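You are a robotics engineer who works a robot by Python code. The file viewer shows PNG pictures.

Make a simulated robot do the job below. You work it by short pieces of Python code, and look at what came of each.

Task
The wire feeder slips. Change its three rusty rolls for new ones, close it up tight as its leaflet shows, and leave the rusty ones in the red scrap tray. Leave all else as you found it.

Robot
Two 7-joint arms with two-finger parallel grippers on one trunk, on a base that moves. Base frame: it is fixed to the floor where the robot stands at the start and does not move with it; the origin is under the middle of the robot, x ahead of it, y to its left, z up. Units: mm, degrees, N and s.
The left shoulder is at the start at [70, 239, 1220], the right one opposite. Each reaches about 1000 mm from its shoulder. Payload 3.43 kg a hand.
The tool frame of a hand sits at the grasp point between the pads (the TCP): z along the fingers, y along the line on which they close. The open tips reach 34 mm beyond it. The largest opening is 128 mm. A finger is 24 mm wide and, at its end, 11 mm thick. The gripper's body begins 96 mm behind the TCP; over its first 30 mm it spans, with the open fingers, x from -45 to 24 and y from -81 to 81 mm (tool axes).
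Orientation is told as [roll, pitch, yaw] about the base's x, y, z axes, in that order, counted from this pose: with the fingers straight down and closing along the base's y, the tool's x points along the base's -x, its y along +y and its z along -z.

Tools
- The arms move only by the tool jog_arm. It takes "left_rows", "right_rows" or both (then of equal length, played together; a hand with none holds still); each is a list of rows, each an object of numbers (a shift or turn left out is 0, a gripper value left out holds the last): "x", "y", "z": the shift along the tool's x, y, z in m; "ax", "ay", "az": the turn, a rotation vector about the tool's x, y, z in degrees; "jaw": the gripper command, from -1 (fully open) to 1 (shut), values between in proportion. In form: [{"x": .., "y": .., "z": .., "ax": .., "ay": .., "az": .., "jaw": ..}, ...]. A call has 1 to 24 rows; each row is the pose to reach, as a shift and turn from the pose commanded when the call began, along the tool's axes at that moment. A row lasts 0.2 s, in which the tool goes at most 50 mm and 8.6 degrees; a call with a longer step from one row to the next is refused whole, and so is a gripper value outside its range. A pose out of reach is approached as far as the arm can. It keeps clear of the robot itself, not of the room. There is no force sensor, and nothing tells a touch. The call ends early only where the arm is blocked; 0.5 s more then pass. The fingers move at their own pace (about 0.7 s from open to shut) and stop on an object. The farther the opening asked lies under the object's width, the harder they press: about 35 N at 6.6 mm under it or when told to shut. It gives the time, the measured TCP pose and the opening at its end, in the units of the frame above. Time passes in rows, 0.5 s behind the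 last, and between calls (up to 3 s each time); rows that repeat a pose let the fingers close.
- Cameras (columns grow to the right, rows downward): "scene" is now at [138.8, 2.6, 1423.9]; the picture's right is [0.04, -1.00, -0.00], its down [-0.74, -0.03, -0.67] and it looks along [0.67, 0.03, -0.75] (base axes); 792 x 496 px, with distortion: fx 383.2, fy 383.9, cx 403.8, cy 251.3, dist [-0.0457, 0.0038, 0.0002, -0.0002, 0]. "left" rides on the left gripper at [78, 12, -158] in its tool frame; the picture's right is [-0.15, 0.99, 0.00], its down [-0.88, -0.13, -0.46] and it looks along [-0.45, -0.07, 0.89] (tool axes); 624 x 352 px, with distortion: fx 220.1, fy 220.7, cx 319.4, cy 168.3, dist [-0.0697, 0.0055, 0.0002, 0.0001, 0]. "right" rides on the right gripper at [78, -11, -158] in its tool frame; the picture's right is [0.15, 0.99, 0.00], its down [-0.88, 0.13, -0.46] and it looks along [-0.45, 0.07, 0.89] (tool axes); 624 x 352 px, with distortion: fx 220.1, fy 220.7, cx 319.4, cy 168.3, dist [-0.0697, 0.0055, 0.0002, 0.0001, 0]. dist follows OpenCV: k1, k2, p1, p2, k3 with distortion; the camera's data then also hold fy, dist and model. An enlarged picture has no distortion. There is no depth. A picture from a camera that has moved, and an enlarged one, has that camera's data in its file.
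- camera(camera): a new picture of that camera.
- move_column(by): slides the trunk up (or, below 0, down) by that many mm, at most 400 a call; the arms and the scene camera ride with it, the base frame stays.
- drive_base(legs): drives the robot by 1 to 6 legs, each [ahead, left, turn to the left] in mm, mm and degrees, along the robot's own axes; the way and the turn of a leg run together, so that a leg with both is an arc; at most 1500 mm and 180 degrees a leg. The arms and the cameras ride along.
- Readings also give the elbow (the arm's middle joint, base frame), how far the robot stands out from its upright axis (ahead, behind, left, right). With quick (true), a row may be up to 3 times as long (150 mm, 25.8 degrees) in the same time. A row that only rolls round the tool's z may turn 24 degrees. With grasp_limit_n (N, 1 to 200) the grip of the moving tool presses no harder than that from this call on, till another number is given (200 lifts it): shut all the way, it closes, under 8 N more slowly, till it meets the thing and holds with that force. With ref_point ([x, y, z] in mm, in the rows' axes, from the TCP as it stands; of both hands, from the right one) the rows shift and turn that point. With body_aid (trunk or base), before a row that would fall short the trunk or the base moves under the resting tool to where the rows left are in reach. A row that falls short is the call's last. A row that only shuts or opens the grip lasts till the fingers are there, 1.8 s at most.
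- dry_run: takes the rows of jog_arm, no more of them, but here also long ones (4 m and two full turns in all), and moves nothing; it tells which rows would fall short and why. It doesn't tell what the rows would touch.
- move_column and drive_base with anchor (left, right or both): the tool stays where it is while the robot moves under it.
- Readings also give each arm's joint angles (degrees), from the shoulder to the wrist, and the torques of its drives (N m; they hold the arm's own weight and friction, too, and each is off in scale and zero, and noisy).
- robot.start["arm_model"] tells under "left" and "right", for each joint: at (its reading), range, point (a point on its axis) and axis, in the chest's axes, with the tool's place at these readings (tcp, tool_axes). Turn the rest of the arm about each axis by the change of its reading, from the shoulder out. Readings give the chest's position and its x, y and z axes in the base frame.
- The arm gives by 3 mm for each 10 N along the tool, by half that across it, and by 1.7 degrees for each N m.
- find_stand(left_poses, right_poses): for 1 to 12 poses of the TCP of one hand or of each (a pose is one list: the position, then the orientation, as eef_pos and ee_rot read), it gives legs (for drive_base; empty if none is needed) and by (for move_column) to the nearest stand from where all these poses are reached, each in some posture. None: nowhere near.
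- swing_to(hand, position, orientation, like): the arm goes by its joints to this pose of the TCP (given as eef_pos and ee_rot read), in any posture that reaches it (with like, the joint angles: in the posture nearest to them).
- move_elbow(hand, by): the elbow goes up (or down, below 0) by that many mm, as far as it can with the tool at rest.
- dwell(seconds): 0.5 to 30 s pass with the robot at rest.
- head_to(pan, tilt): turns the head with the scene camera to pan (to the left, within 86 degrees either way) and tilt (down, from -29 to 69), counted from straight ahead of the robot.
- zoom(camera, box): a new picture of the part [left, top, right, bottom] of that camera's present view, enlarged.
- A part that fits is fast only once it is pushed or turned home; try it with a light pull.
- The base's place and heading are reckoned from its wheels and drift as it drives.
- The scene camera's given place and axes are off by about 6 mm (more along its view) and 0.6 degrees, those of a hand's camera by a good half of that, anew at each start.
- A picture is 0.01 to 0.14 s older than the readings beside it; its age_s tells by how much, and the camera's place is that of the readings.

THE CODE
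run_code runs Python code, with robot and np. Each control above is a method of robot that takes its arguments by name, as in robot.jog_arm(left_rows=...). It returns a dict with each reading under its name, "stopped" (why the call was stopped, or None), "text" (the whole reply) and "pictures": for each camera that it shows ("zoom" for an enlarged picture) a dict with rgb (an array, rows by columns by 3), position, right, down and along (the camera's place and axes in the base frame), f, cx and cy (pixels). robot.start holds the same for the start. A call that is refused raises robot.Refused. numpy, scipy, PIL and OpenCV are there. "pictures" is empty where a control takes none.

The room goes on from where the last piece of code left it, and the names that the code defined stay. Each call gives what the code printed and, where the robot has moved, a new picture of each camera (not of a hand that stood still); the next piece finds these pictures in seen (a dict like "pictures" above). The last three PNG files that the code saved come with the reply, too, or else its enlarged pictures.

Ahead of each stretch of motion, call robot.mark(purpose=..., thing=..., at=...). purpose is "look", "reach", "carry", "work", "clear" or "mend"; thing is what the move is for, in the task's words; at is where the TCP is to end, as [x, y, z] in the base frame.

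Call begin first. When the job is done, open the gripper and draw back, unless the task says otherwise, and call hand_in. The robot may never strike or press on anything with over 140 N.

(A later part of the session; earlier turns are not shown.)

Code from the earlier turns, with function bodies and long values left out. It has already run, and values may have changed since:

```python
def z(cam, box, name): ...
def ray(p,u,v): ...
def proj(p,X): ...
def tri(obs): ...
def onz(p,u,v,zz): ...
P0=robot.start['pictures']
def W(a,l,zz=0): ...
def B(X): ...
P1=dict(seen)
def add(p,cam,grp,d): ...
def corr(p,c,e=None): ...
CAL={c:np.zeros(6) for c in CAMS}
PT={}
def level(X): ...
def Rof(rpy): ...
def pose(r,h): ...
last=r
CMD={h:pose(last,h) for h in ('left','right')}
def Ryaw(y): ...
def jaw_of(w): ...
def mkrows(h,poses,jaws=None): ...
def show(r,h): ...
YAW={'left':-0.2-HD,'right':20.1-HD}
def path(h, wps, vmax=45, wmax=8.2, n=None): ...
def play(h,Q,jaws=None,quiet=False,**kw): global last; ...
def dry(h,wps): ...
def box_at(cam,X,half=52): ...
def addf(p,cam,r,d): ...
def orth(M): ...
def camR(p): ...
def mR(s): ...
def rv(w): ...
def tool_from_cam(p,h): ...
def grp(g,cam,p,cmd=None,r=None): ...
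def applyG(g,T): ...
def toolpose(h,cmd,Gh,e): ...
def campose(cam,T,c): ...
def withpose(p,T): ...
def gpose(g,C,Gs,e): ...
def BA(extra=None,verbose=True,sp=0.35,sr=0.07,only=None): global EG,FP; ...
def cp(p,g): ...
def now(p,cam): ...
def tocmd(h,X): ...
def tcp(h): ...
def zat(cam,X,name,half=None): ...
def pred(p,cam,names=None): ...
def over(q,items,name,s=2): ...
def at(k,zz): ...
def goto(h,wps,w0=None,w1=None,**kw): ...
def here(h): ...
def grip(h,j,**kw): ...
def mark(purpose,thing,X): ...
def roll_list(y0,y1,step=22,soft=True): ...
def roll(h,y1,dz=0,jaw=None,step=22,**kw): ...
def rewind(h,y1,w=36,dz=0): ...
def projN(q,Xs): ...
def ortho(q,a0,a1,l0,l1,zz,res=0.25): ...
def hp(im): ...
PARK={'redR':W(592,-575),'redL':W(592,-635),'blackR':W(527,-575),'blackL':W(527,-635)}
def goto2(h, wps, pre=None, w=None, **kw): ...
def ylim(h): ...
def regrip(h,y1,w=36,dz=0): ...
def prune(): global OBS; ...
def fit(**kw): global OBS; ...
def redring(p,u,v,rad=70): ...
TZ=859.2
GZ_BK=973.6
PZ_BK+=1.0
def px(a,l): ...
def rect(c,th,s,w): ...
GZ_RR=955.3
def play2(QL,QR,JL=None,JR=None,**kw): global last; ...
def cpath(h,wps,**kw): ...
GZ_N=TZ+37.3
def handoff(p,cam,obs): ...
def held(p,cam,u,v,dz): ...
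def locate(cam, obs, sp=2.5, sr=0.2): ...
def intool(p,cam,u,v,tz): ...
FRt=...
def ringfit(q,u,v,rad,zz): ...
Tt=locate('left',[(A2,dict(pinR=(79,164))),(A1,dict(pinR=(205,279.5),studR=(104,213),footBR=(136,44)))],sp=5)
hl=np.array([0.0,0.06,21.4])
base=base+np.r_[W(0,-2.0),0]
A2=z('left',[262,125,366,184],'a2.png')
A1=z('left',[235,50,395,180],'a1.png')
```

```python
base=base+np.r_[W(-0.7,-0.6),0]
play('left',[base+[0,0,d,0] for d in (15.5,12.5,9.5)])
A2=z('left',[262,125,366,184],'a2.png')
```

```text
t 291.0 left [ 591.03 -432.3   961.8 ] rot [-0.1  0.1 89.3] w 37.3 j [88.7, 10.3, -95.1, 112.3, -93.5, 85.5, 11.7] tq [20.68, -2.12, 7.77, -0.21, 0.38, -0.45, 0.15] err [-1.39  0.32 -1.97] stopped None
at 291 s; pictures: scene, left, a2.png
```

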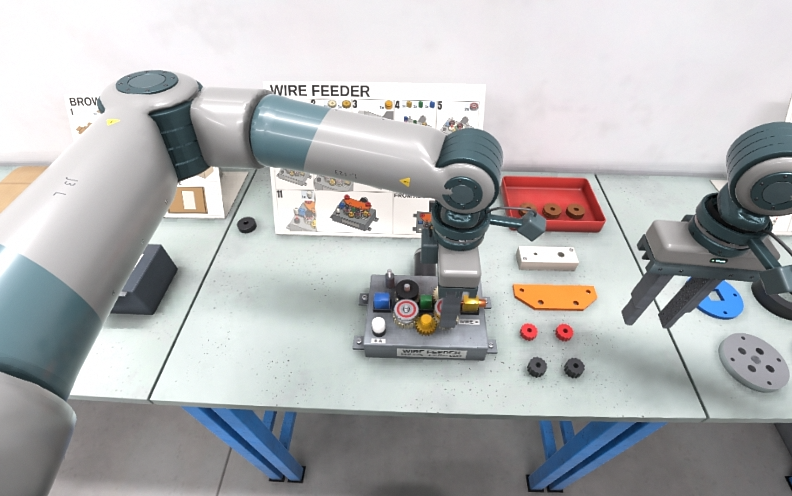

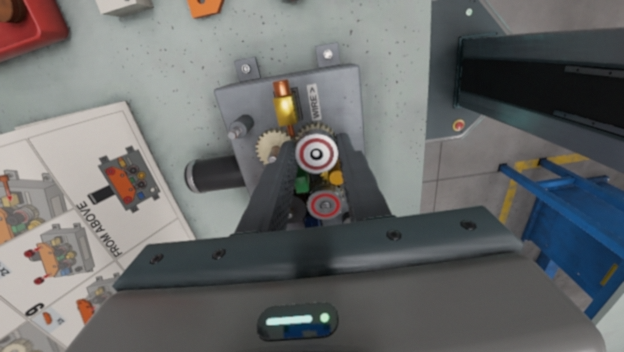

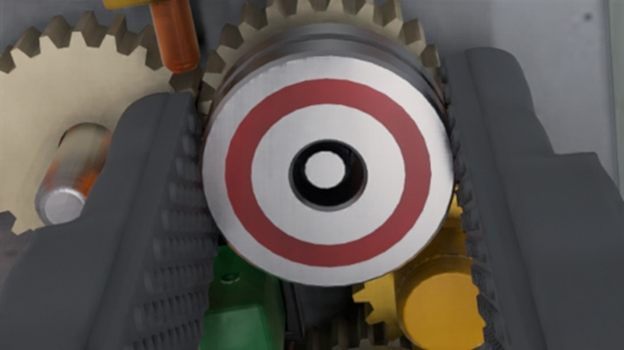

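```python
base=base+np.r_[W(0.2,0),0]
play('left',[base+[0,0,d,0] for d in (6,2.5,-0.5)])
A2=z('left',[262,125,366,184],'a2.png')
A3=z('scene',[385,265,517,348],'a3.png')
```

```text
t 291.9 left [ 592.19 -431.77  953.1 ] rot [ 0.1  0.  89.3] w 37.3 j [87.9, 10.2, -95.7, 111.9, -94.3, 85.1, 11.4] tq [20.52, -3.15, 6.74, 0.18, 0.24, -0.41, -0.01] err [-0.43  0.86 -0.67] stopped None
at 292 s; pictures: scene, left, a2.png, a3.png
```

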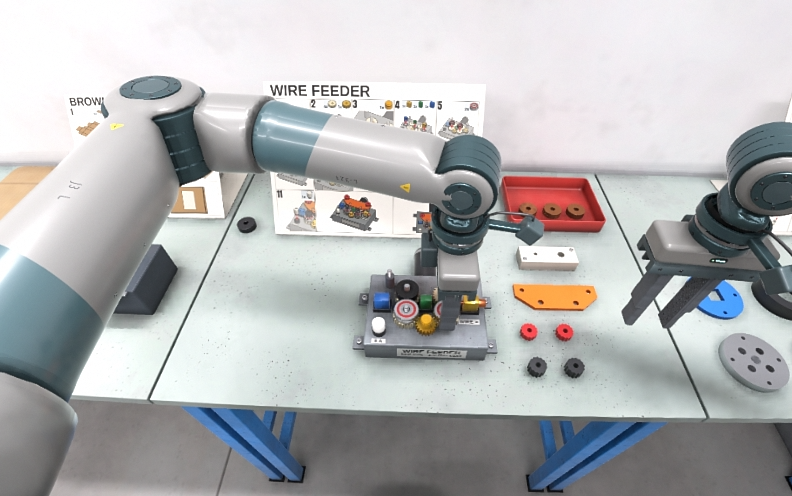

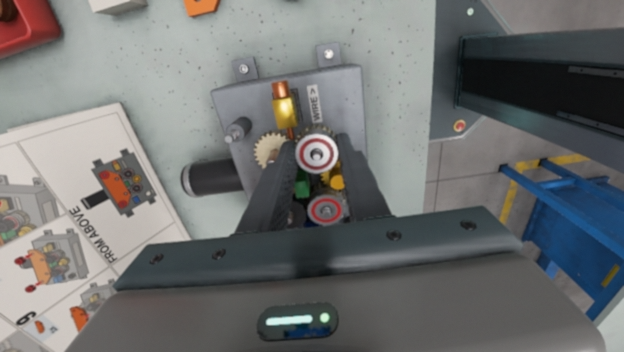

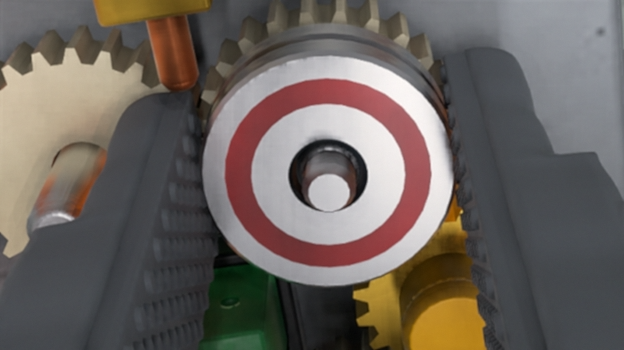

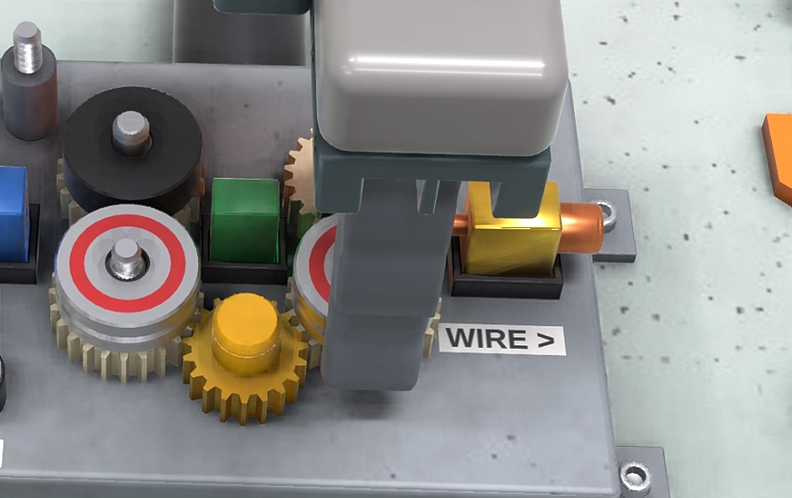

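```python
Sx=z('scene',[170,70,330,250],'sx.png')
Ls=seen['scene']
```

```text
at 292 s; pictures: sx.png
```

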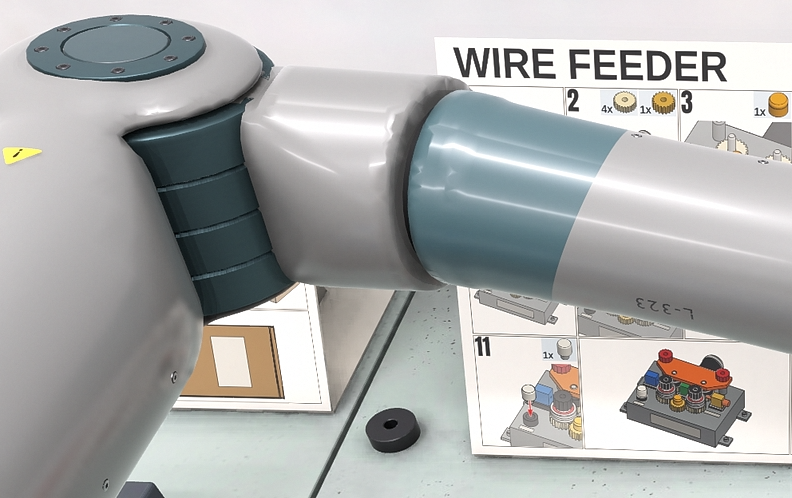

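```python
q0=corr(P0['scene'],CAL['scene']);q1=now(P1['scene'],'scene')
for n,o in dict(fTL=[(q0,289,53),(q1,262,70)],fBL=[(q0,322,195),(q1,274,227)],fTR=[(q0,479,26),(q1,490,73)],fBR=[(q0,490,168),(q1,477,233)],mBR=[(q0,262,194),(q1,222,211)],mTL=[(q0,58,98),(q1,58,80)]).items():
    X,e=tri(o);print(n,B(X),e)
print(B(onz(q1,274,227,862)),B(onz(q1,477,233,862)),B(onz(q1,222,211,862)),B(onz(q1,84,208,862)))
for zz in (1100,1120,1140): print(zz,B(onz(q1,262,70,zz)),B(onz(q1,490,73,zz)),B(onz(q1,208,83,zz)))
```

```text
fTL [ 994.3  -78.3 1108.5] [2.8 2.8]
fBL [829.8 -78.2 849.3] [0.2 0.2]
fTR [ 984.1 -513.6 1114.4] [0.7 0.7]
fBR [ 841.3 -517.2  820.4] [6.8 6.8]
mBR [879.5  53.7 848.2] [0.9 0.9]
mTL [1034.7  391.8 1076.8] [2.8 2.8]
[817.  -84.8 862. ] [ 810.  -506.5  862. ] [863.4  42.8 862. ] [868.2 367.6 862. ]
1100 [1021.2  -67.7 1100. ] [1015.8 -520.1 1100. ] [ 965.2   22.  1100. ]
1120 [ 974.6  -86.2 1120. ] [ 969.6 -510.9 1120. ] [ 922.1   -2.  1120. ]
1140 [ 928.1 -104.6 1140. ] [ 923.4 -501.7 1140. ] [ 879.  -26. 1140.]
at 292 s; pictures: none, as the robot has not moved
```

```python
mark('clear','new drive roll',FRt+[0,0,1005])
play('left',[base+[0,0,-1.8,0],base+[0,0,-0.5,0]],[1.0,jaw_of(42.5)])
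A2=z('left',[262,125,366,184],'a2.png')
N3=at('roll3',0)
mark('reach','new black roll',N3+[0,0,GZ_N])
p=tcp('left')
wp=[(p+[0,0,6],89.4),(p+[0,0,32],89.4),(p+W(2,20,56),84),(W(670,-200,1010),35),(W(770,-50,990),-5),(N3+W(-12,0,958),-19),(N3+[0,0,940],-20),(N3+[0,0,922],-20)]
rr=robot.dry_run(left_rows=mkrows('left',[(tocmd('left',p_),Ryaw(y_)) for p_,y_ in wp+[(N3+[0,0,GZ_N],-20)]]));print(rr['text'])
if 'short' not in rr['text']:
    Q=cpath('left',wp,vmax=30);print(len(Q))
    play('left',Q,[jaw_of(w) for w in np.interp(np.arange(len(Q)),[4,10],[42.5,54])])
    A1=zat('left',PT['roll3'],'a1.png');print(pred(A1,'left'))
    A3=z('scene',[362,250,494,333],'a3.png')
```

```text
t 292.9 left [ 591.81 -431.63  952.8 ] rot [ 0.1  0.  89.3] w 42.5 j [87.8, 10.2, -95.8, 111.8, -94.4, 85.1, 11.4] tq [20.96, -2.17, 7.14, 0.89, 0.18, -0.47, 0.11] err [-0.81  1.   -0.97] stopped None
every row is in reach
21
t 298.3 left [841.47 -16.14 922.3 ] rot [  0.   -0.1 -20. ] w 54.4 j [82.6, 42.7, -91.8, 73.2, -93.4, 81.6, -169.1] tq [22.15, -1.03, 6.08, 0.3, 0.2, -0.43, 0.18] err [-0.35  0.78  0.45] stopped None
{'roll3': [309.9, 175.6]}
at 298 s; pictures: scene, left, a2.png, a1.png, a3.png
```

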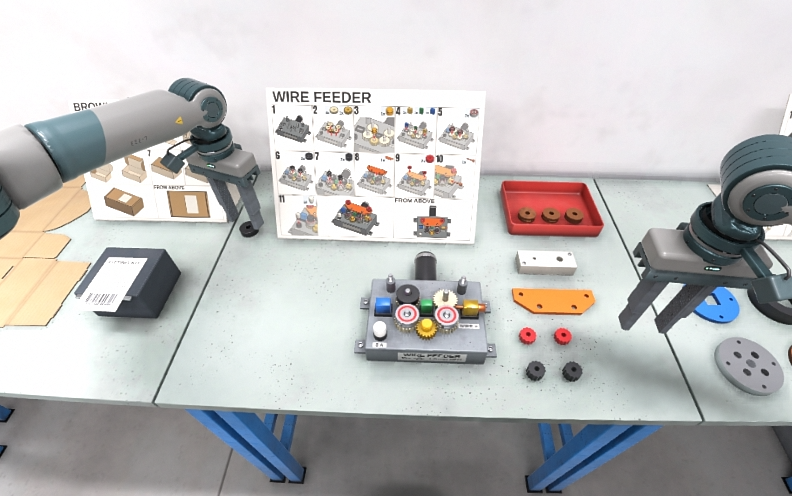

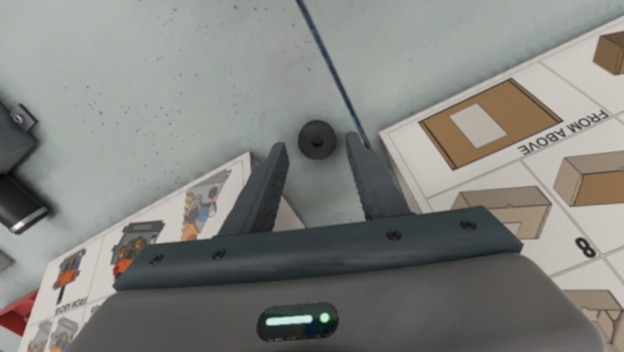

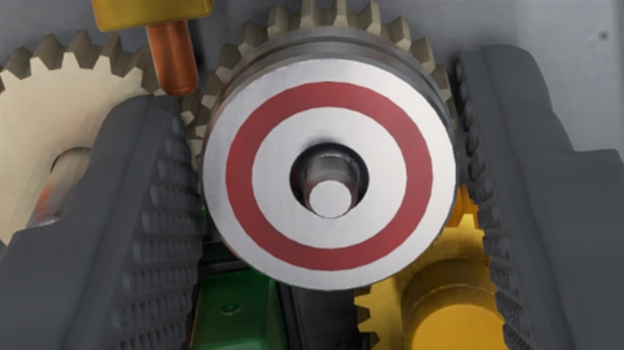

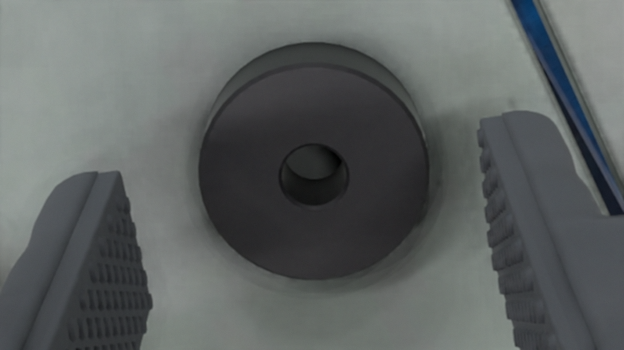

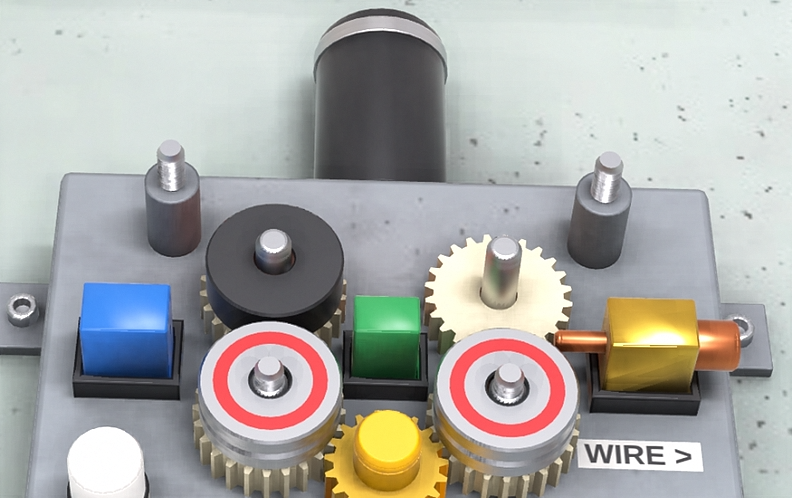

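```python
X3=onz(now(A1,'left'),314.5,176,872.2);print(B(X3))
N3=np.r_[X3[:2],0]+2.3*W(np.cos(np.radians(-20)),np.sin(np.radians(-20)))
goto('left',[(N3+[0,0,GZ_N+0.7],-20)],n=3)
r=grip('left',1.0)
if 35<r['left_grip_width']<41:
    RBt=at('pinR',0)+W(2.3,0)
    mark('carry','new black roll',RBt+[0,0,GZ_RR])
    wp=[(N3+[0,0,915],-20),(N3+W(-25,-2,970),-18),(W(740,-100,1010),-12),(W(660,-300,1018),-4),(RBt+W(4,14,1008),-0.6),(RBt+W(1.5,0,996),-0.6),(RBt+W(1.5,0,987),-0.6)]
    goto('left',wp,vmax=38)
    A2=z('left',[262,125,366,184],'a2.png')
    A1=z('left',[255,65,415,165],'a1.png');print(pred(A1,'left',['shL','shR','pinL','yellow','footBL','tip']))
    A3=z('scene',[362,250,494,333],'a3.png')
```

```text
[842.5 -14.  872.2]
t 299.4 left [842.74 -16.72 896.5 ] rot [  0.   -0.1 -20. ] w 54.4 j [80.6, 41.9, -92.1, 71.6, -94.1, 79.5, -169.7] tq [22.61, 0.54, 6.03, -0.13, 0.1, -0.45, 0.17] err [-1.02 -0.   -0.55] stopped None
t 300.6 left [841.78 -15.29 896.8 ] rot [  0.   0. -20.] w 37.7 j [80.5, 41.9, -92.1, 71.4, -94.1, 79.6, -169.8] tq [22.97, -0.96, 7.49, 0.24, 0.37, -0.41, 0.09] err [-1.99  1.42 -0.25] stopped None
t 305.0 left [ 631.92 -431.86  985.7 ] rot [ 0.2  0.2 -0.7] w 37.7 j [88.0, 10.6, -91.7, 105.5, -92.6, 88.5, -85.5] tq [21.15, -1.85, 7.73, -0.07, 0.4, -0.4, 0.14] err [-1.68  1.68 -1.59] stopped None
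{'shL': [465.2, 85.1], 'shR': [221.3, 123.2], 'pinL': [469.7, 234.8], 'yellow': [333.5, 34.9], 'tip': [184.3, 194.4]}
at 305 s; pictures: scene, left, a2.png, a1.png, a3.png
```

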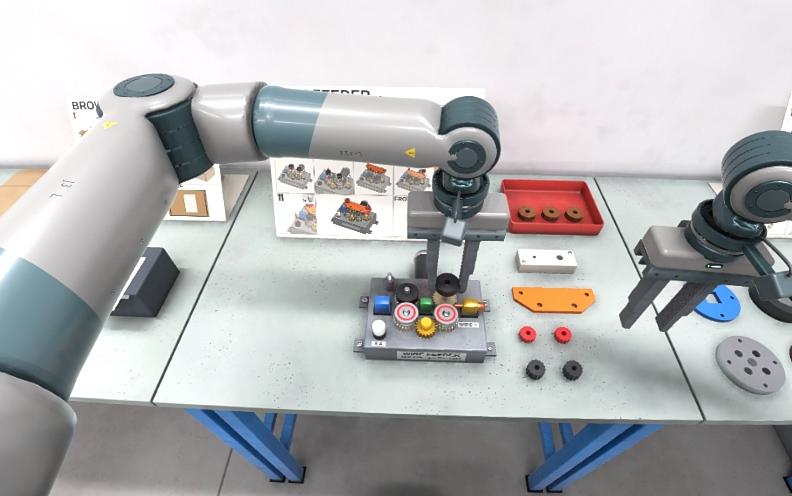

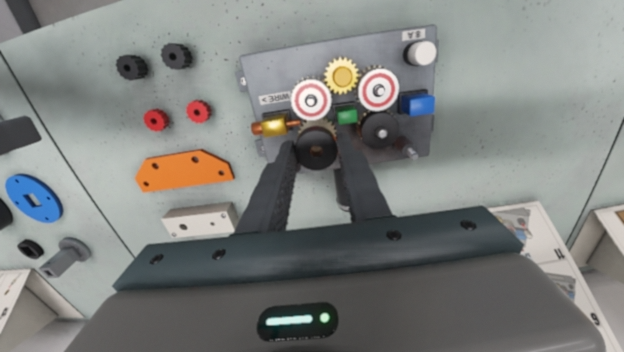

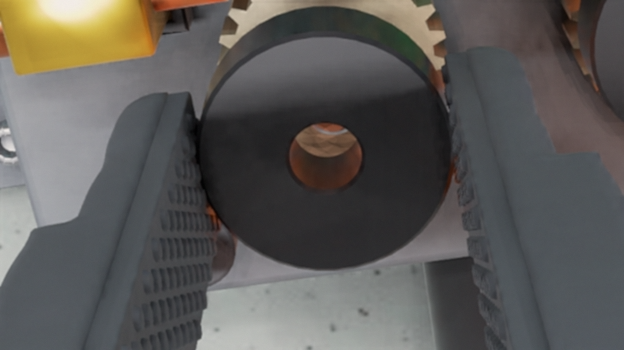

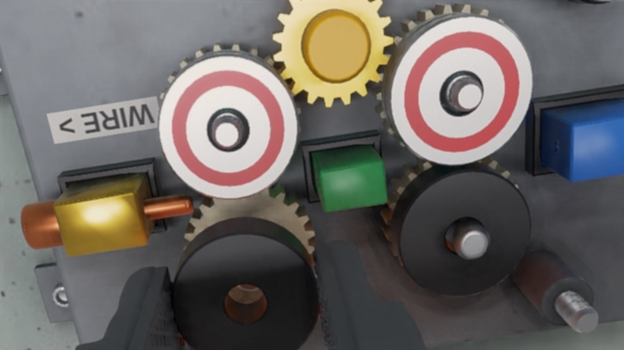

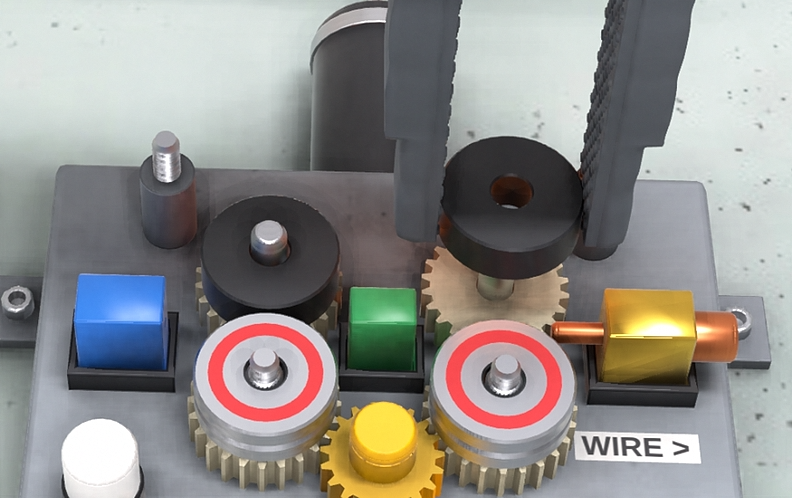

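```python
Tt=locate('left',[(A1,dict(shL=(470,96),shR=(226.5,134),pinL=(473.5,244.5),yellow=(338,45),footBR=(60,297)))],sp=4)
hl=intool(A2,'left',326,157,24.0)
e=Tt[0]+Tt[1]@hl-PT['pinR']
with np.printoptions(precision=2,suppress=True): print(hl,'hole-pin',B(e),B(Tt[0]))
base=here('left')+np.r_[-e[0],-e[1],955.0-Tt[0][2],0]+np.r_[W(0.1,0),0]
play('left',[base+[0,0,d,0] for d in (28,25,22.5,20,17.5)])
A2=z('left',[262,125,366,184],'a2.png')
A1=z('left',[255,65,415,165],'a1.png')
```

```text
off [-2.5  -0.85 -1.78] [0.16 0.07 0.07] res [-0.07 -0.19 -0.96 -0.42  0.42  0.41  0.06  0.36  0.83 -0.28]
[ 1.91  0.11 24.  ] hole-pin [-0.62 -0.61 21.16] [ 632.56 -432.79  985.22]
t 306.5 left [ 634.38 -432.98  974.1 ] rot [ 0.3  0.2 -0.7] w 37.7 j [87.0, 10.5, -92.5, 105.1, -93.7, 87.9, -85.8] tq [21.02, -3.27, 7.89, 0.64, 0.0, -0.82, 0.06] err [ 0.06 -0.05 -0.48] stopped None
at 306 s; pictures: scene, left, a2.png, a1.png
```

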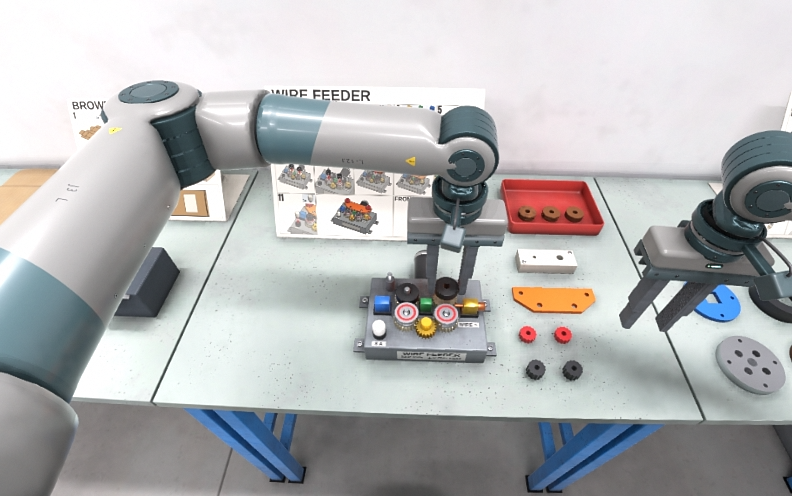

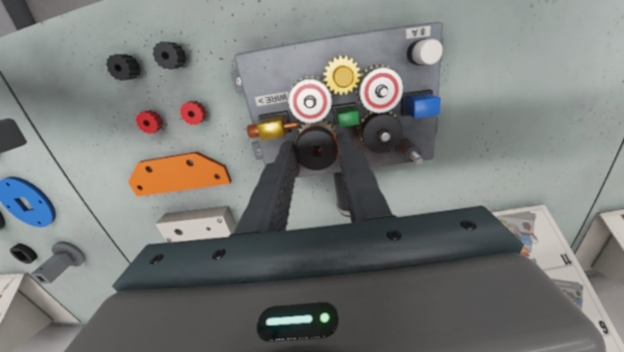

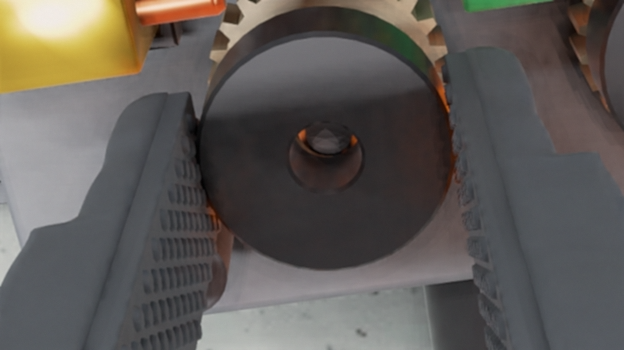

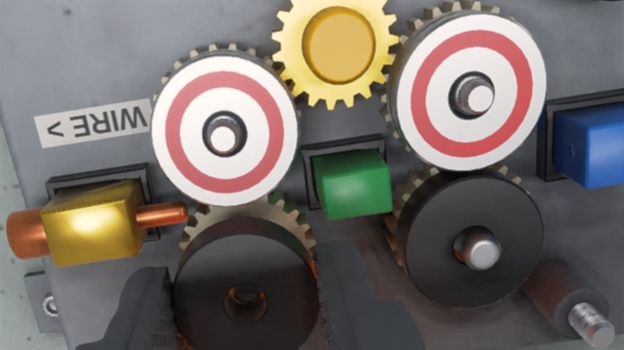

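```python
base=base+np.r_[W(-0.3,0.2),0]
play('left',[base+[0,0,d,0] for d in (13,8,3,-1.8)])
A2=z('left',[262,125,366,184],'a2.png')
A3=z('scene',[362,250,494,333],'a3.png')
```

```text
t 307.6 left [ 632.68 -432.99  954.9 ] rot [ 0.3  0.2 -0.6] w 37.7 j [85.5, 10.4, -93.7, 104.7, -95.5, 86.9, -85.9] tq [21.09, -4.4, 7.57, -0.08, -0.23, -1.15, 0.21] err [-1.35 -0.26 -0.38] stopped None
at 308 s; pictures: scene, left, a2.png, a3.png
```

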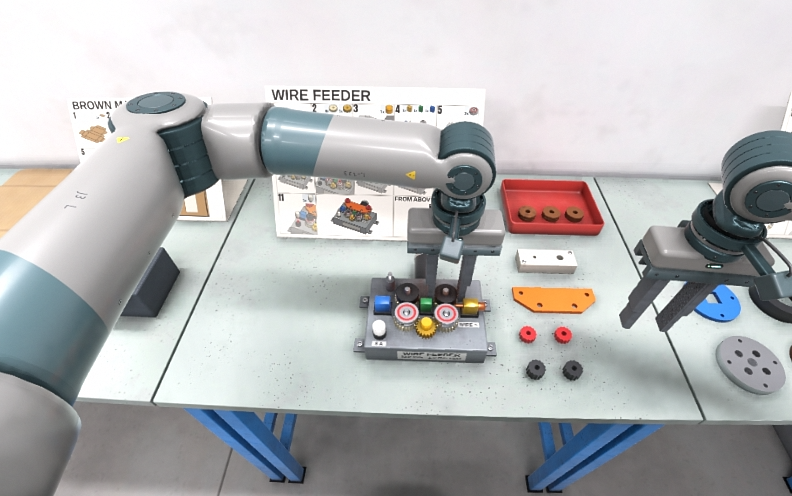

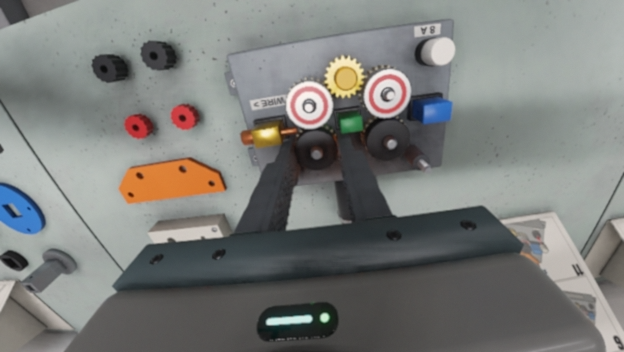

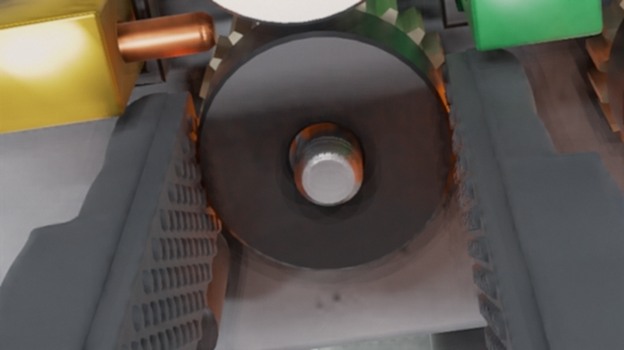

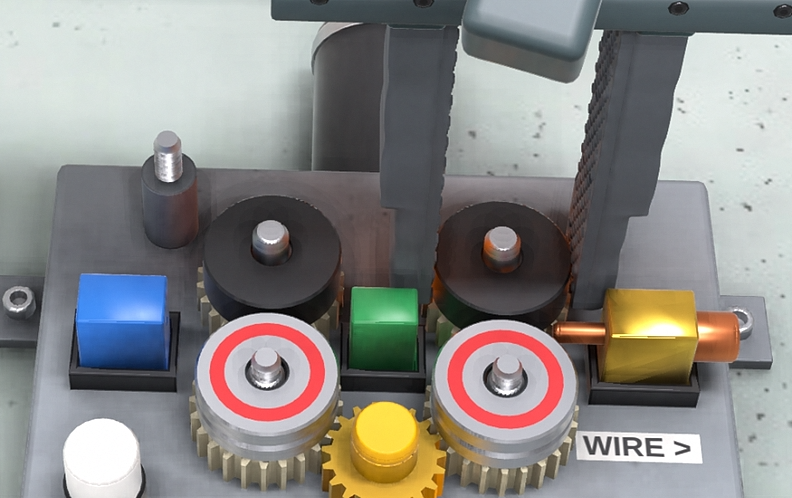

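```python
mark('clear','new black roll',W(620,-40,1070))
play('left',[base+np.r_[W(-0.3,0.3,-3.2),0],base+np.r_[W(-0.3,0.3,-2),0]],[1.0,jaw_of(45)])
T=PARK['blackR']
mark('reach','right black nut',T+[0,0,PZ_BK])
p=tcp('left')
QL=cpath('left',[(p+[0,0,6],-0.6),(p+[0,0,32],-0.6),(p+W(0,20,60),-0.6),(W(620,-40,1070),-0.6)],vmax=38)
QR=cpath('right',[(T+W(4,-25,975),22),(T+[0,0,950],33),(T+[0,0,928],35)],n=len(QL))
print(len(QL))
play2(QL,QR,None,[jaw_of(38)]*len(QR))
A1=zat('right',T+[0,0,TZ+21],'a1.png');print(proj(now(A1,'right'),T+[0,0,TZ+21]))
S9=z('scene',[362,255,494,338],'s9.png')
```

```text
t 309.1 left [ 632.75 -431.63  954.2 ] rot [ 0.4  0.1 -0.5] w 45.0 j [85.5, 10.5, -93.7, 104.9, -95.5, 87.0, -85.8] tq [22.39, -2.63, 6.33, 0.28, 0.22, -0.4, -0.04] err [-0.97  0.8  -0.88] stopped None
13
t 313.2 left [ 618.01  -42.02 1069.4 ] rot [ 0.1  0.  -0.6] w 45.0 j [91.9, 63.8, -84.6, 123.5, -85.6, 95.5, -120.5] tq [14.14, -4.0, 7.37, -0.14, 0.19, -0.35, 0.08] err [-0.95 -0.55 -0.38] stopped None
t 313.2 right [ 527.1  -575.73  927.3 ] rot [-0.1 -0.3 35.1] w 37.5 j [76.3, 47.6, -93.6, 138.7, -106.8, 88.0, -123.5] tq [16.15, 2.21, 7.16, 2.96, -0.08, 0.11, -0.18] err [-1.65  0.93  0.73] stopped None
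[313.8 175.3]
at 313 s; pictures: scene, right, left, a1.png, s9.png
```

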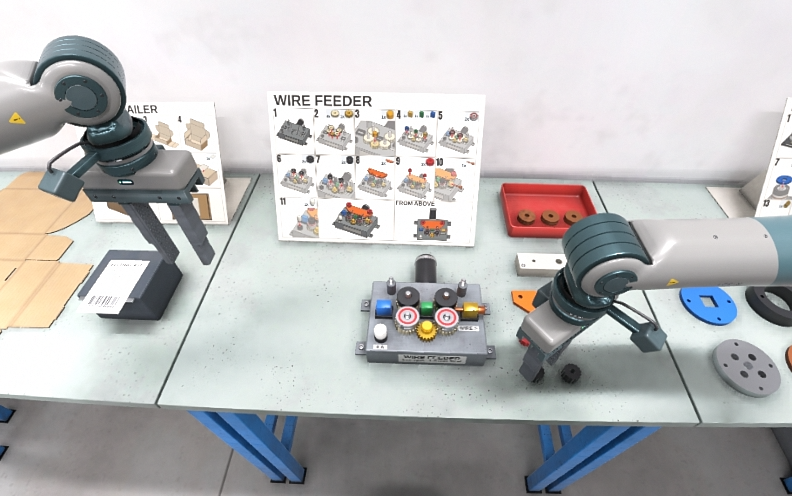

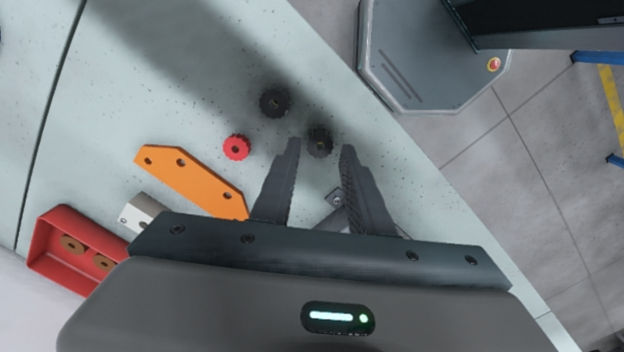

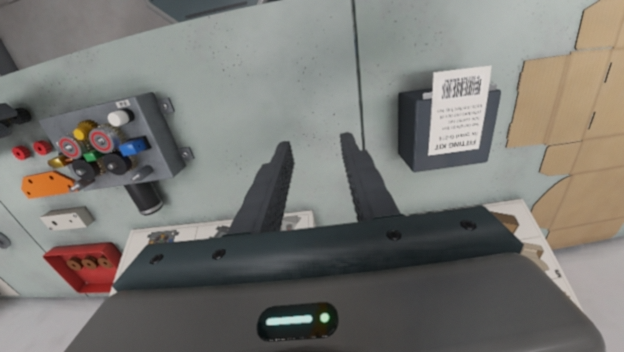

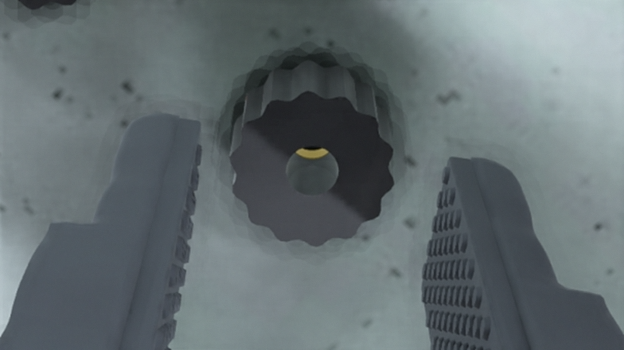

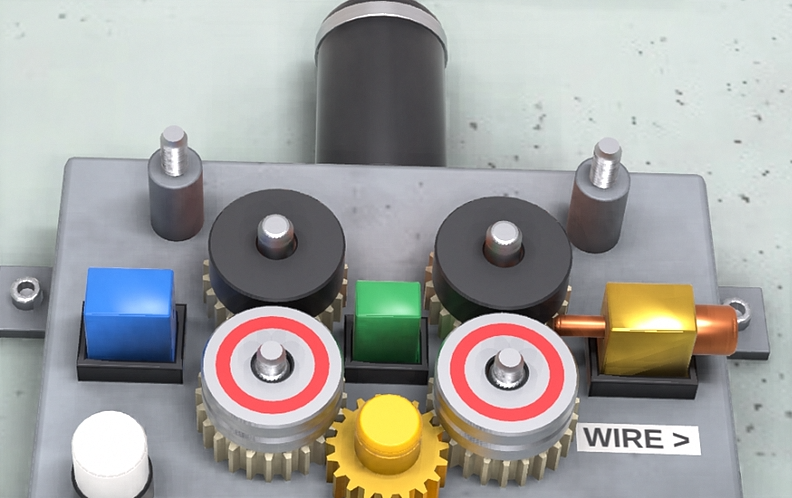

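```python
Xn=onz(now(A1,'right'),312.5,172,TZ+21.3);print(B(Xn))
Nn=np.r_[Xn[:2],0]
goto('right',[(Nn+[0,0,901.0],35)],n=3)
r=grip('right',1.0)
if 22<r['right_grip_width']<29:
    St=at('shR',0)
    mark('carry','right black nut',St+[0,0,GZ_BK])
    wp=[(Nn+[0,0,920],35),(Nn+W(8,12,985),48),(W(570,-490,1010),64),(St+W(-2,-10,1004),76),(St+[0,0,994],78),(St+[0,0,986],78)]
    goto('right',wp,vmax=32)
    A2=z('right',[270,125,374,184],'a2.png')
    A1=z('right',[230,45,390,170],'a1.png');print(pred(A1,'right',['pinR','studR','footBR','tip']))
    A4=z('right',[240,165,400,255],'a4.png');print(pred(A4,'right',['shL','pinL']))
```

```text
[ 526.6 -575.6  880.5]
t 314.4 right [ 525.26 -574.94  899.6 ] rot [-0.1 -0.2 35.1] w 37.5 j [73.2, 47.5, -95.2, 137.2, -111.0, 86.6, -124.3] tq [15.55, 1.95, 7.48, 3.1, -0.15, 0.12, -0.08] err [-3.18  2.4   0.03] stopped None
t 314.9 right [ 525.27 -575.48  899.7 ] rot [-0.1 -0.2 35.1] w 24.4 j [73.2, 47.5, -95.2, 137.2, -110.9, 86.6, -124.4] tq [17.41, 2.99, 7.74, 3.21, 0.0, 0.12, -0.19] err [-3.17  1.86  0.13] stopped None
t 317.4 right [ 590.22 -431.04  984.8 ] rot [-0.1 -0.4 78. ] w 24.4 j [85.6, 25.2, -90.4, 123.0, -95.0, 89.9, -160.4] tq [21.43, -0.53, 9.06, 0.72, -0.05, 0.25, -0.12] err [-2.83  2.25  0.29] stopped None
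{'pinR': [233.6, 294.7], 'studR': [142.4, 224.0], 'footBR': [178.4, 58.7], 'tip': [284.2, 237.7]}
{'shL': [323.8, 131.3], 'pinL': [189.6, 140.0]}
at 317 s; pictures: scene, right, a2.png, a1.png, a4.png
```

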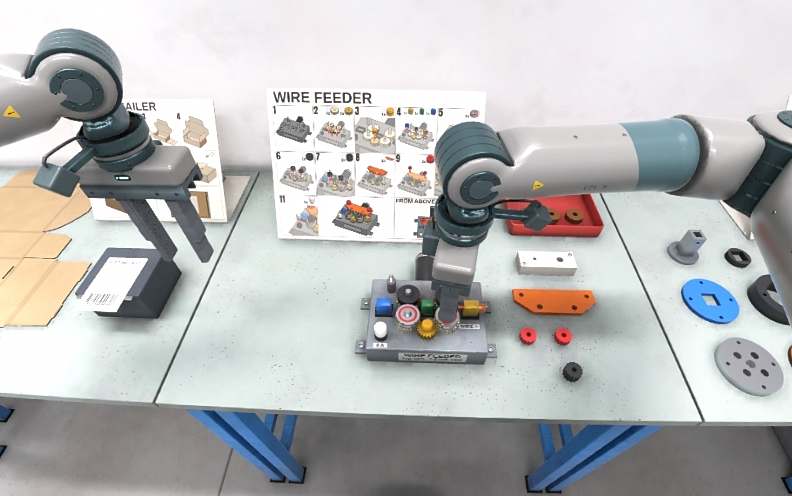

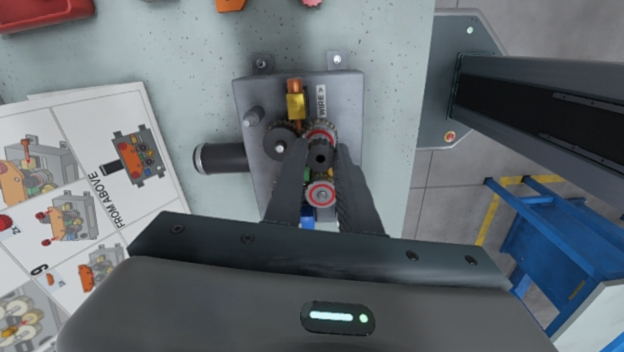

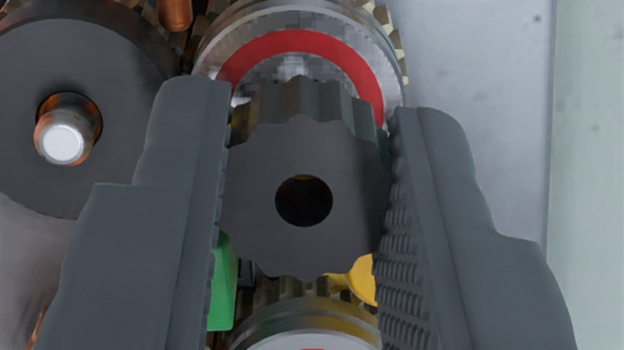

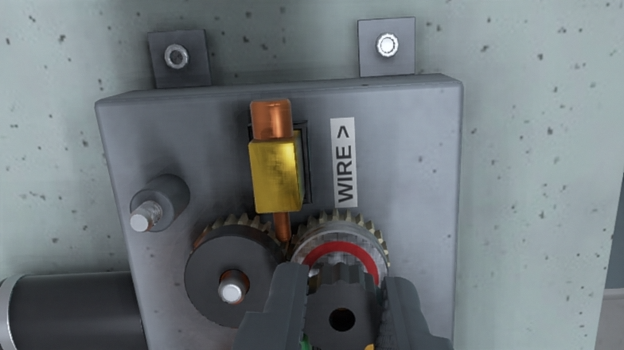

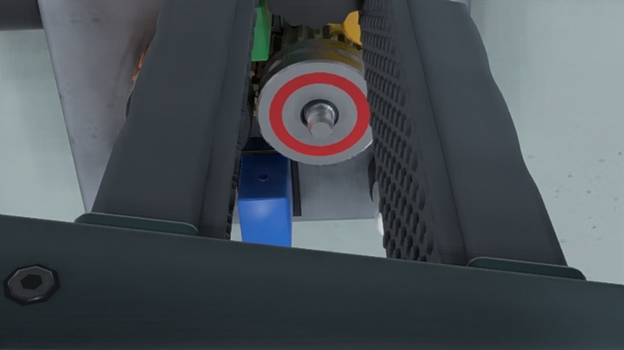

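```python
Tt=locate('right',[(A2,dict(pinR=(62.5,143))),(A1,dict(pinR=(231,293),studR=(139,223),footBR=(176,56))),(A4,dict(shL=(320.5,130.5)))],sp=4)
hl=intool(A2,'right',304,201,20.0)
e=Tt[0]+Tt[1]@hl-PT['shR']
with np.printoptions(precision=2,suppress=True): print(hl,'hole-stud',B(e),B(Tt[0]))
base=here('right')+np.r_[-e[0],-e[1],(953.2+20.0)-Tt[0][2],0]   # pose at which the nut would be tight
play('right',[base+[0,0,d,0] for d in (10.5,8,5.5,3.5)])
A2=z('right',[270,125,374,184],'a2.png')
A1=z('right',[230,45,390,170],'a1.png')
A4=z('right',[240,165,400,255],'a4.png')
```

```text
off [-0.69  0.72 -0.62] [0.06 0.04 0.06] res [-0.64  0.15  0.14  0.37  0.36 -0.74  0.1   0.41  0.63 -0.19]
[-0.49  0.21 20.  ] hole-stud [-0.84  1.29 26.84] [ 590.56 -430.91  985.38]
t 318.5 right [ 591.92 -433.06  977.9 ] rot [ 0.  -0.3 77.9] w 24.4 j [85.0, 25.5, -90.9, 122.5, -95.8, 89.6, -161.1] tq [19.6, -0.05, 8.03, 0.58, -0.36, 0.18, -0.1] err [-1.97  1.52  2.07] stopped None
at 319 s; pictures: scene, right, a2.png, a1.png, a4.png
```

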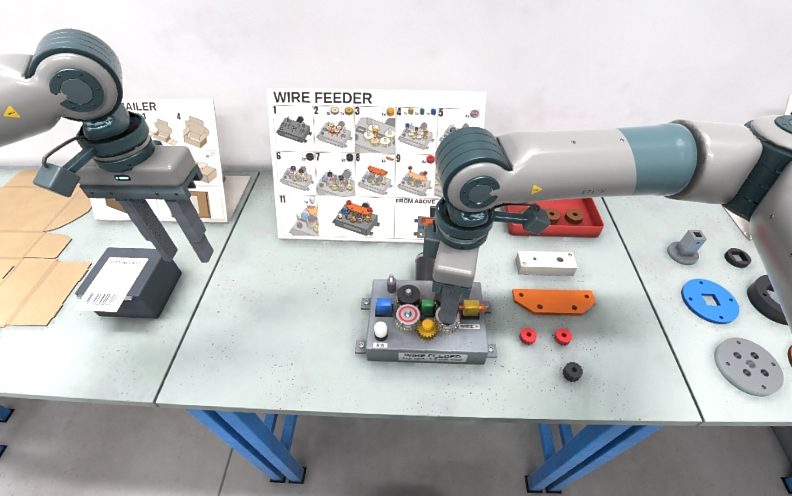

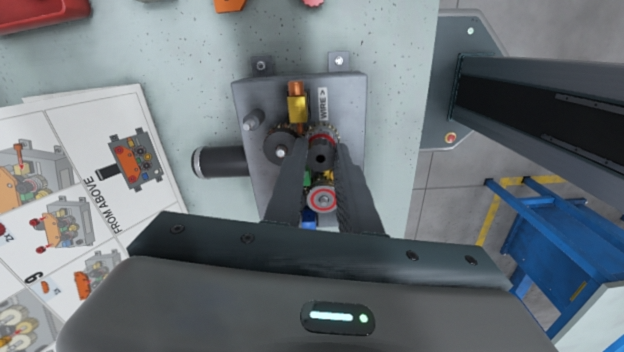

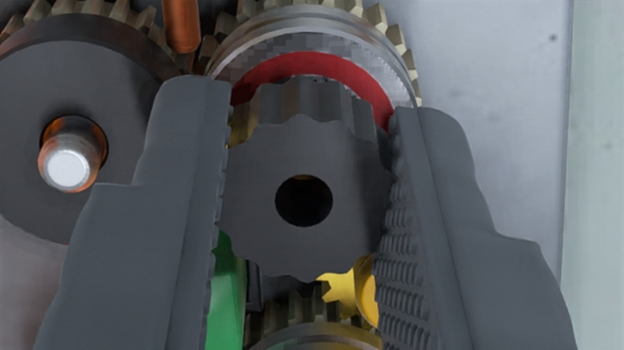

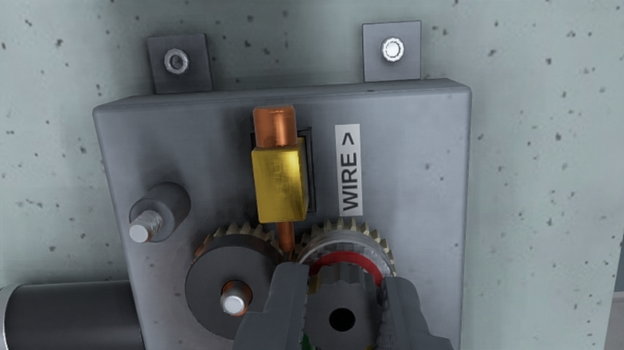

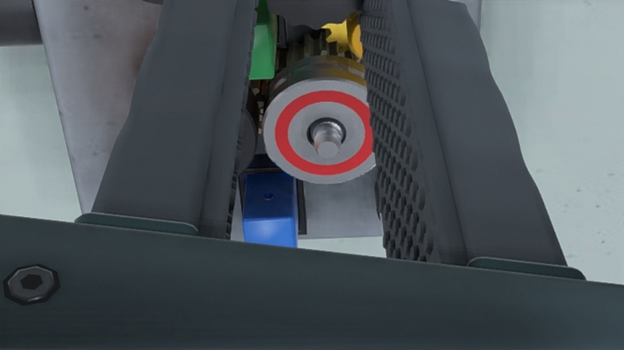

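```python
Tt=locate('right',[(A2,dict(pinR=(66.5,169))),(A1,dict(pinR=(233,304),studR=(138,233),footBR=(176,61))),(A4,dict(shL=(328,150)))],sp=4)
e=Tt[0]+Tt[1]@hl-at('shR',953.2)
with np.printoptions(precision=2,suppress=True): print('nut top - tight place',B(e),B(Tt[0]))
```

```text
off [0.25 0.71 0.16] [-0.02  0.02 -0.02] res [-0.4  -0.29  0.09  1.09  0.39 -0.14  0.18 -0.16  0.16 -0.12]
nut top - tight place [ 0.92 -0.03  4.28] [ 592.33 -432.2   977.47]
at 319 s; pictures: none, as the robot has not moved
```

```python
mark('work','right black nut',St+[0,0,GZ_BK])
CMDshift=W(-0.6,0,0)
def roll2(h,y1,d,step=23.5,**kw):
    p=CMD[h][0];y0=YAW[h];ys=roll_list(y0,y1,step)
    return play(h,[np.r_[p+d*(y-y0)/(y1-y0),y] for y in ys],**kw)
lo,hi=ylim('right');tot=YAW['right']-lo
roll2('right',lo,CMDshift+[0,0,-1.3])
print(tot)
A2=z('right',[270,125,374,184],'a2.png')
A1=z('right',[230,60,410,230],'a1.png');print(pred(A1,'right',['pinR','pinL','shL','studR','footBR','yellow']))
A3=z('scene',[385,270,517,353],'a3.png')
```

```text
t 322.2 right [ 591.56 -430.58  974.5 ] rot [ -0.1  -0.4 110.6] w 24.4 j [73.2, 24.4, -77.9, 122.6, -100.7, 101.9, 164.7] tq [21.84, 2.54, 8.03, 1.79, -0.16, 1.64, -0.13] err [-1.73  4.   -0.03] stopped None
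327.1
{'pinR': [236.0, 152.2], 'pinL': [182.3, 255.7], 'shL': [252.4, 286.1], 'studR': [207.6, 64.7], 'yellow': [308.2, 248.0]}
at 322 s; pictures: scene, right, a2.png, a1.png, a3.png
```

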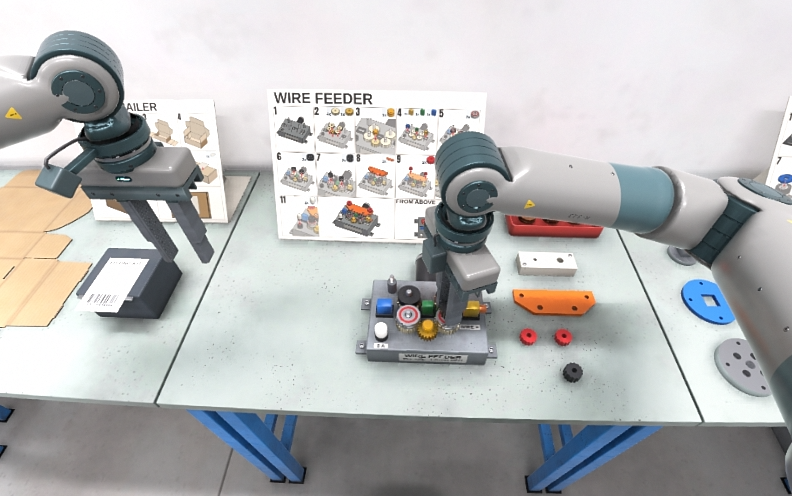

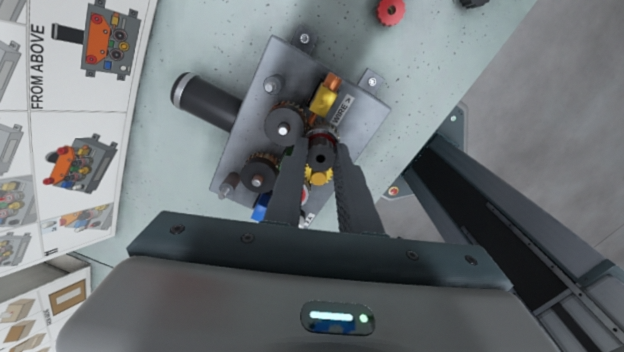

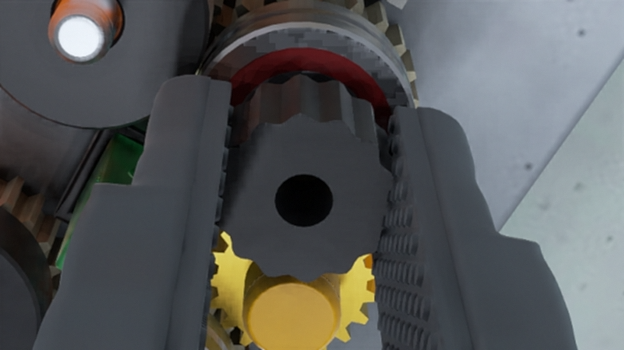

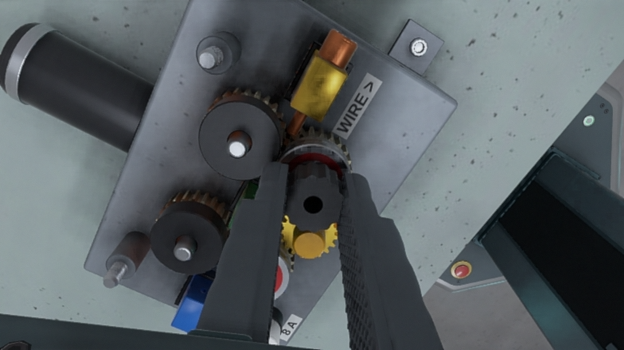

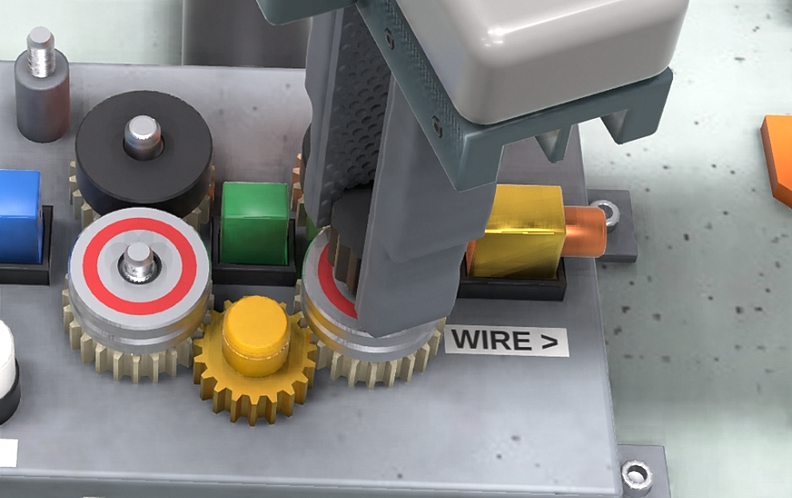

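```python
PT['studL']=np.r_[PT['redL'][:2]+(PT['studR']-PT['redR'])[:2],PT['studR'][2]]
Tt=locate('right',[(A2,dict(pinR=(78,37.5))),(A1,dict(pinR=(236,149),pinL=(182,254),studR=(207,61),yellow=(309,245.5)))],sp=4)
e=Tt[0]+Tt[1]@intool(A2,'right',304,201,20.0)-at('shR',953.2)
with np.printoptions(precision=2,suppress=True): print('nut top - tight place',B(e),B(Tt[0]))
print(last['text'])
```

```text
off [-0.56  1.53 -0.52] [ 0.    0.02 -0.06] res [-0.14  0.01  0.1   0.21  0.19 -0.3   0.37 -0.23 -0.32  0.39]
nut top - tight place [-0.76  0.66  2.29] [ 590.91 -431.39  975.49]
time: 322.2
left_eef_pos: [594.6, 175.1, 1067.0]
left_ee_rot: [0.0, 0.0, 19.6]
left_grip_width: 45.0
left_joint angles: [93.7, 63.7, -86.0, 123.4, -84.8, 95.2, -120.5]
left_joint torques: [14.7, -3.22, 6.82, -0.15, 0.28, -0.26, 0.03]
left_elbow: [313.1, 362.3, 1274.9]
right_eef_pos: [704.2, -198.6, 974.5]
right_ee_rot: [-0.1, -0.4, 130.9]
right_grip_width: 24.4
right_joint angles: [73.2, 24.4, -77.9, 122.6, -100.7, 101.9, 164.7]
right_joint torques: [21.84, 2.54, 8.03, 1.79, -0.16, 1.64, -0.13]
right_elbow: [815.5, -517.8, 1148.1]
right joints allow a turn about the tool's z of: [10.0, -330.0]
trunk travel left (down, up): [-736.0, 204.0]
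robot x, y, heading: [248.5, -310.7, 20.1]
stands out: [543.0, 299.0, 685.0, 455.0]
chest position: [254.7, -305.8, 1257.7]
chest axes: [[0.9388, 0.3444, -0.0038], [-0.3444, 0.9388, -0.002], [0.0029, 0.0032, 1.0]]
head pan, tilt: [2.2, 47.9]
at 322 s; pictures: none, as the robot has not moved
```

```python
def regrip2(h,y1,P,w=36):
    p=CMD[h][0];y0=YAW[h];ys=roll_list(y0,y1,23.5)
    Q=[np.r_[p,y0]]+[np.r_[p+(P-p)*min(1,2*(y-y0)/(y1-y0)),y] for y in ys]
    Q.append(Q[-1].copy())
    return play(h,Q,[jaw_of(w)]*(len(Q)-1)+[1.0])
lo,hi=ylim('right')
regrip2('right',hi-2,tocmd('right',St+W(0.3,-0.5,976.0)))
K0=z('right',[230,60,410,230],'k0.png')
lo,hi=ylim('right');tot+=YAW['right']-lo
roll2('right',lo,np.array([0,0,-1.3]))
print(tot)
A2=z('right',[270,125,374,184],'a2.png')
A1=z('right',[230,60,410,230],'a1.png');print(pred(A1,'right',['pinR','pinL','shL','studR','footBR','yellow']))
```

```text
t 326.5 right [ 590.07 -431.73  974.7 ] rot [-0.1  0.1 77.4] w 25.7 j [86.7, 25.0, -94.4, 122.5, -96.0, 86.8, -159.8] tq [21.21, -0.45, 9.51, 0.86, 0.11, 0.26, -0.19] err [-3.3   2.07  0.19] stopped None
t 330.3 right [ 591.53 -431.53  974.6 ] rot [ -0.1  -0.1 112. ] w 25.7 j [72.7, 24.2, -77.9, 122.4, -101.3, 102.2, 163.2] tq [20.97, -0.2, 9.36, 1.76, -0.33, 0.17, -0.04] err [-1.84  2.27  1.39] stopped None
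652.9000000000001
{'pinR': [237.1, 150.6], 'pinL': [181.0, 254.2], 'shL': [251.2, 285.8], 'studR': [210.0, 61.7], 'yellow': [307.9, 248.2]}
at 330 s; pictures: scene, k0.png, a2.png, a1.png
```

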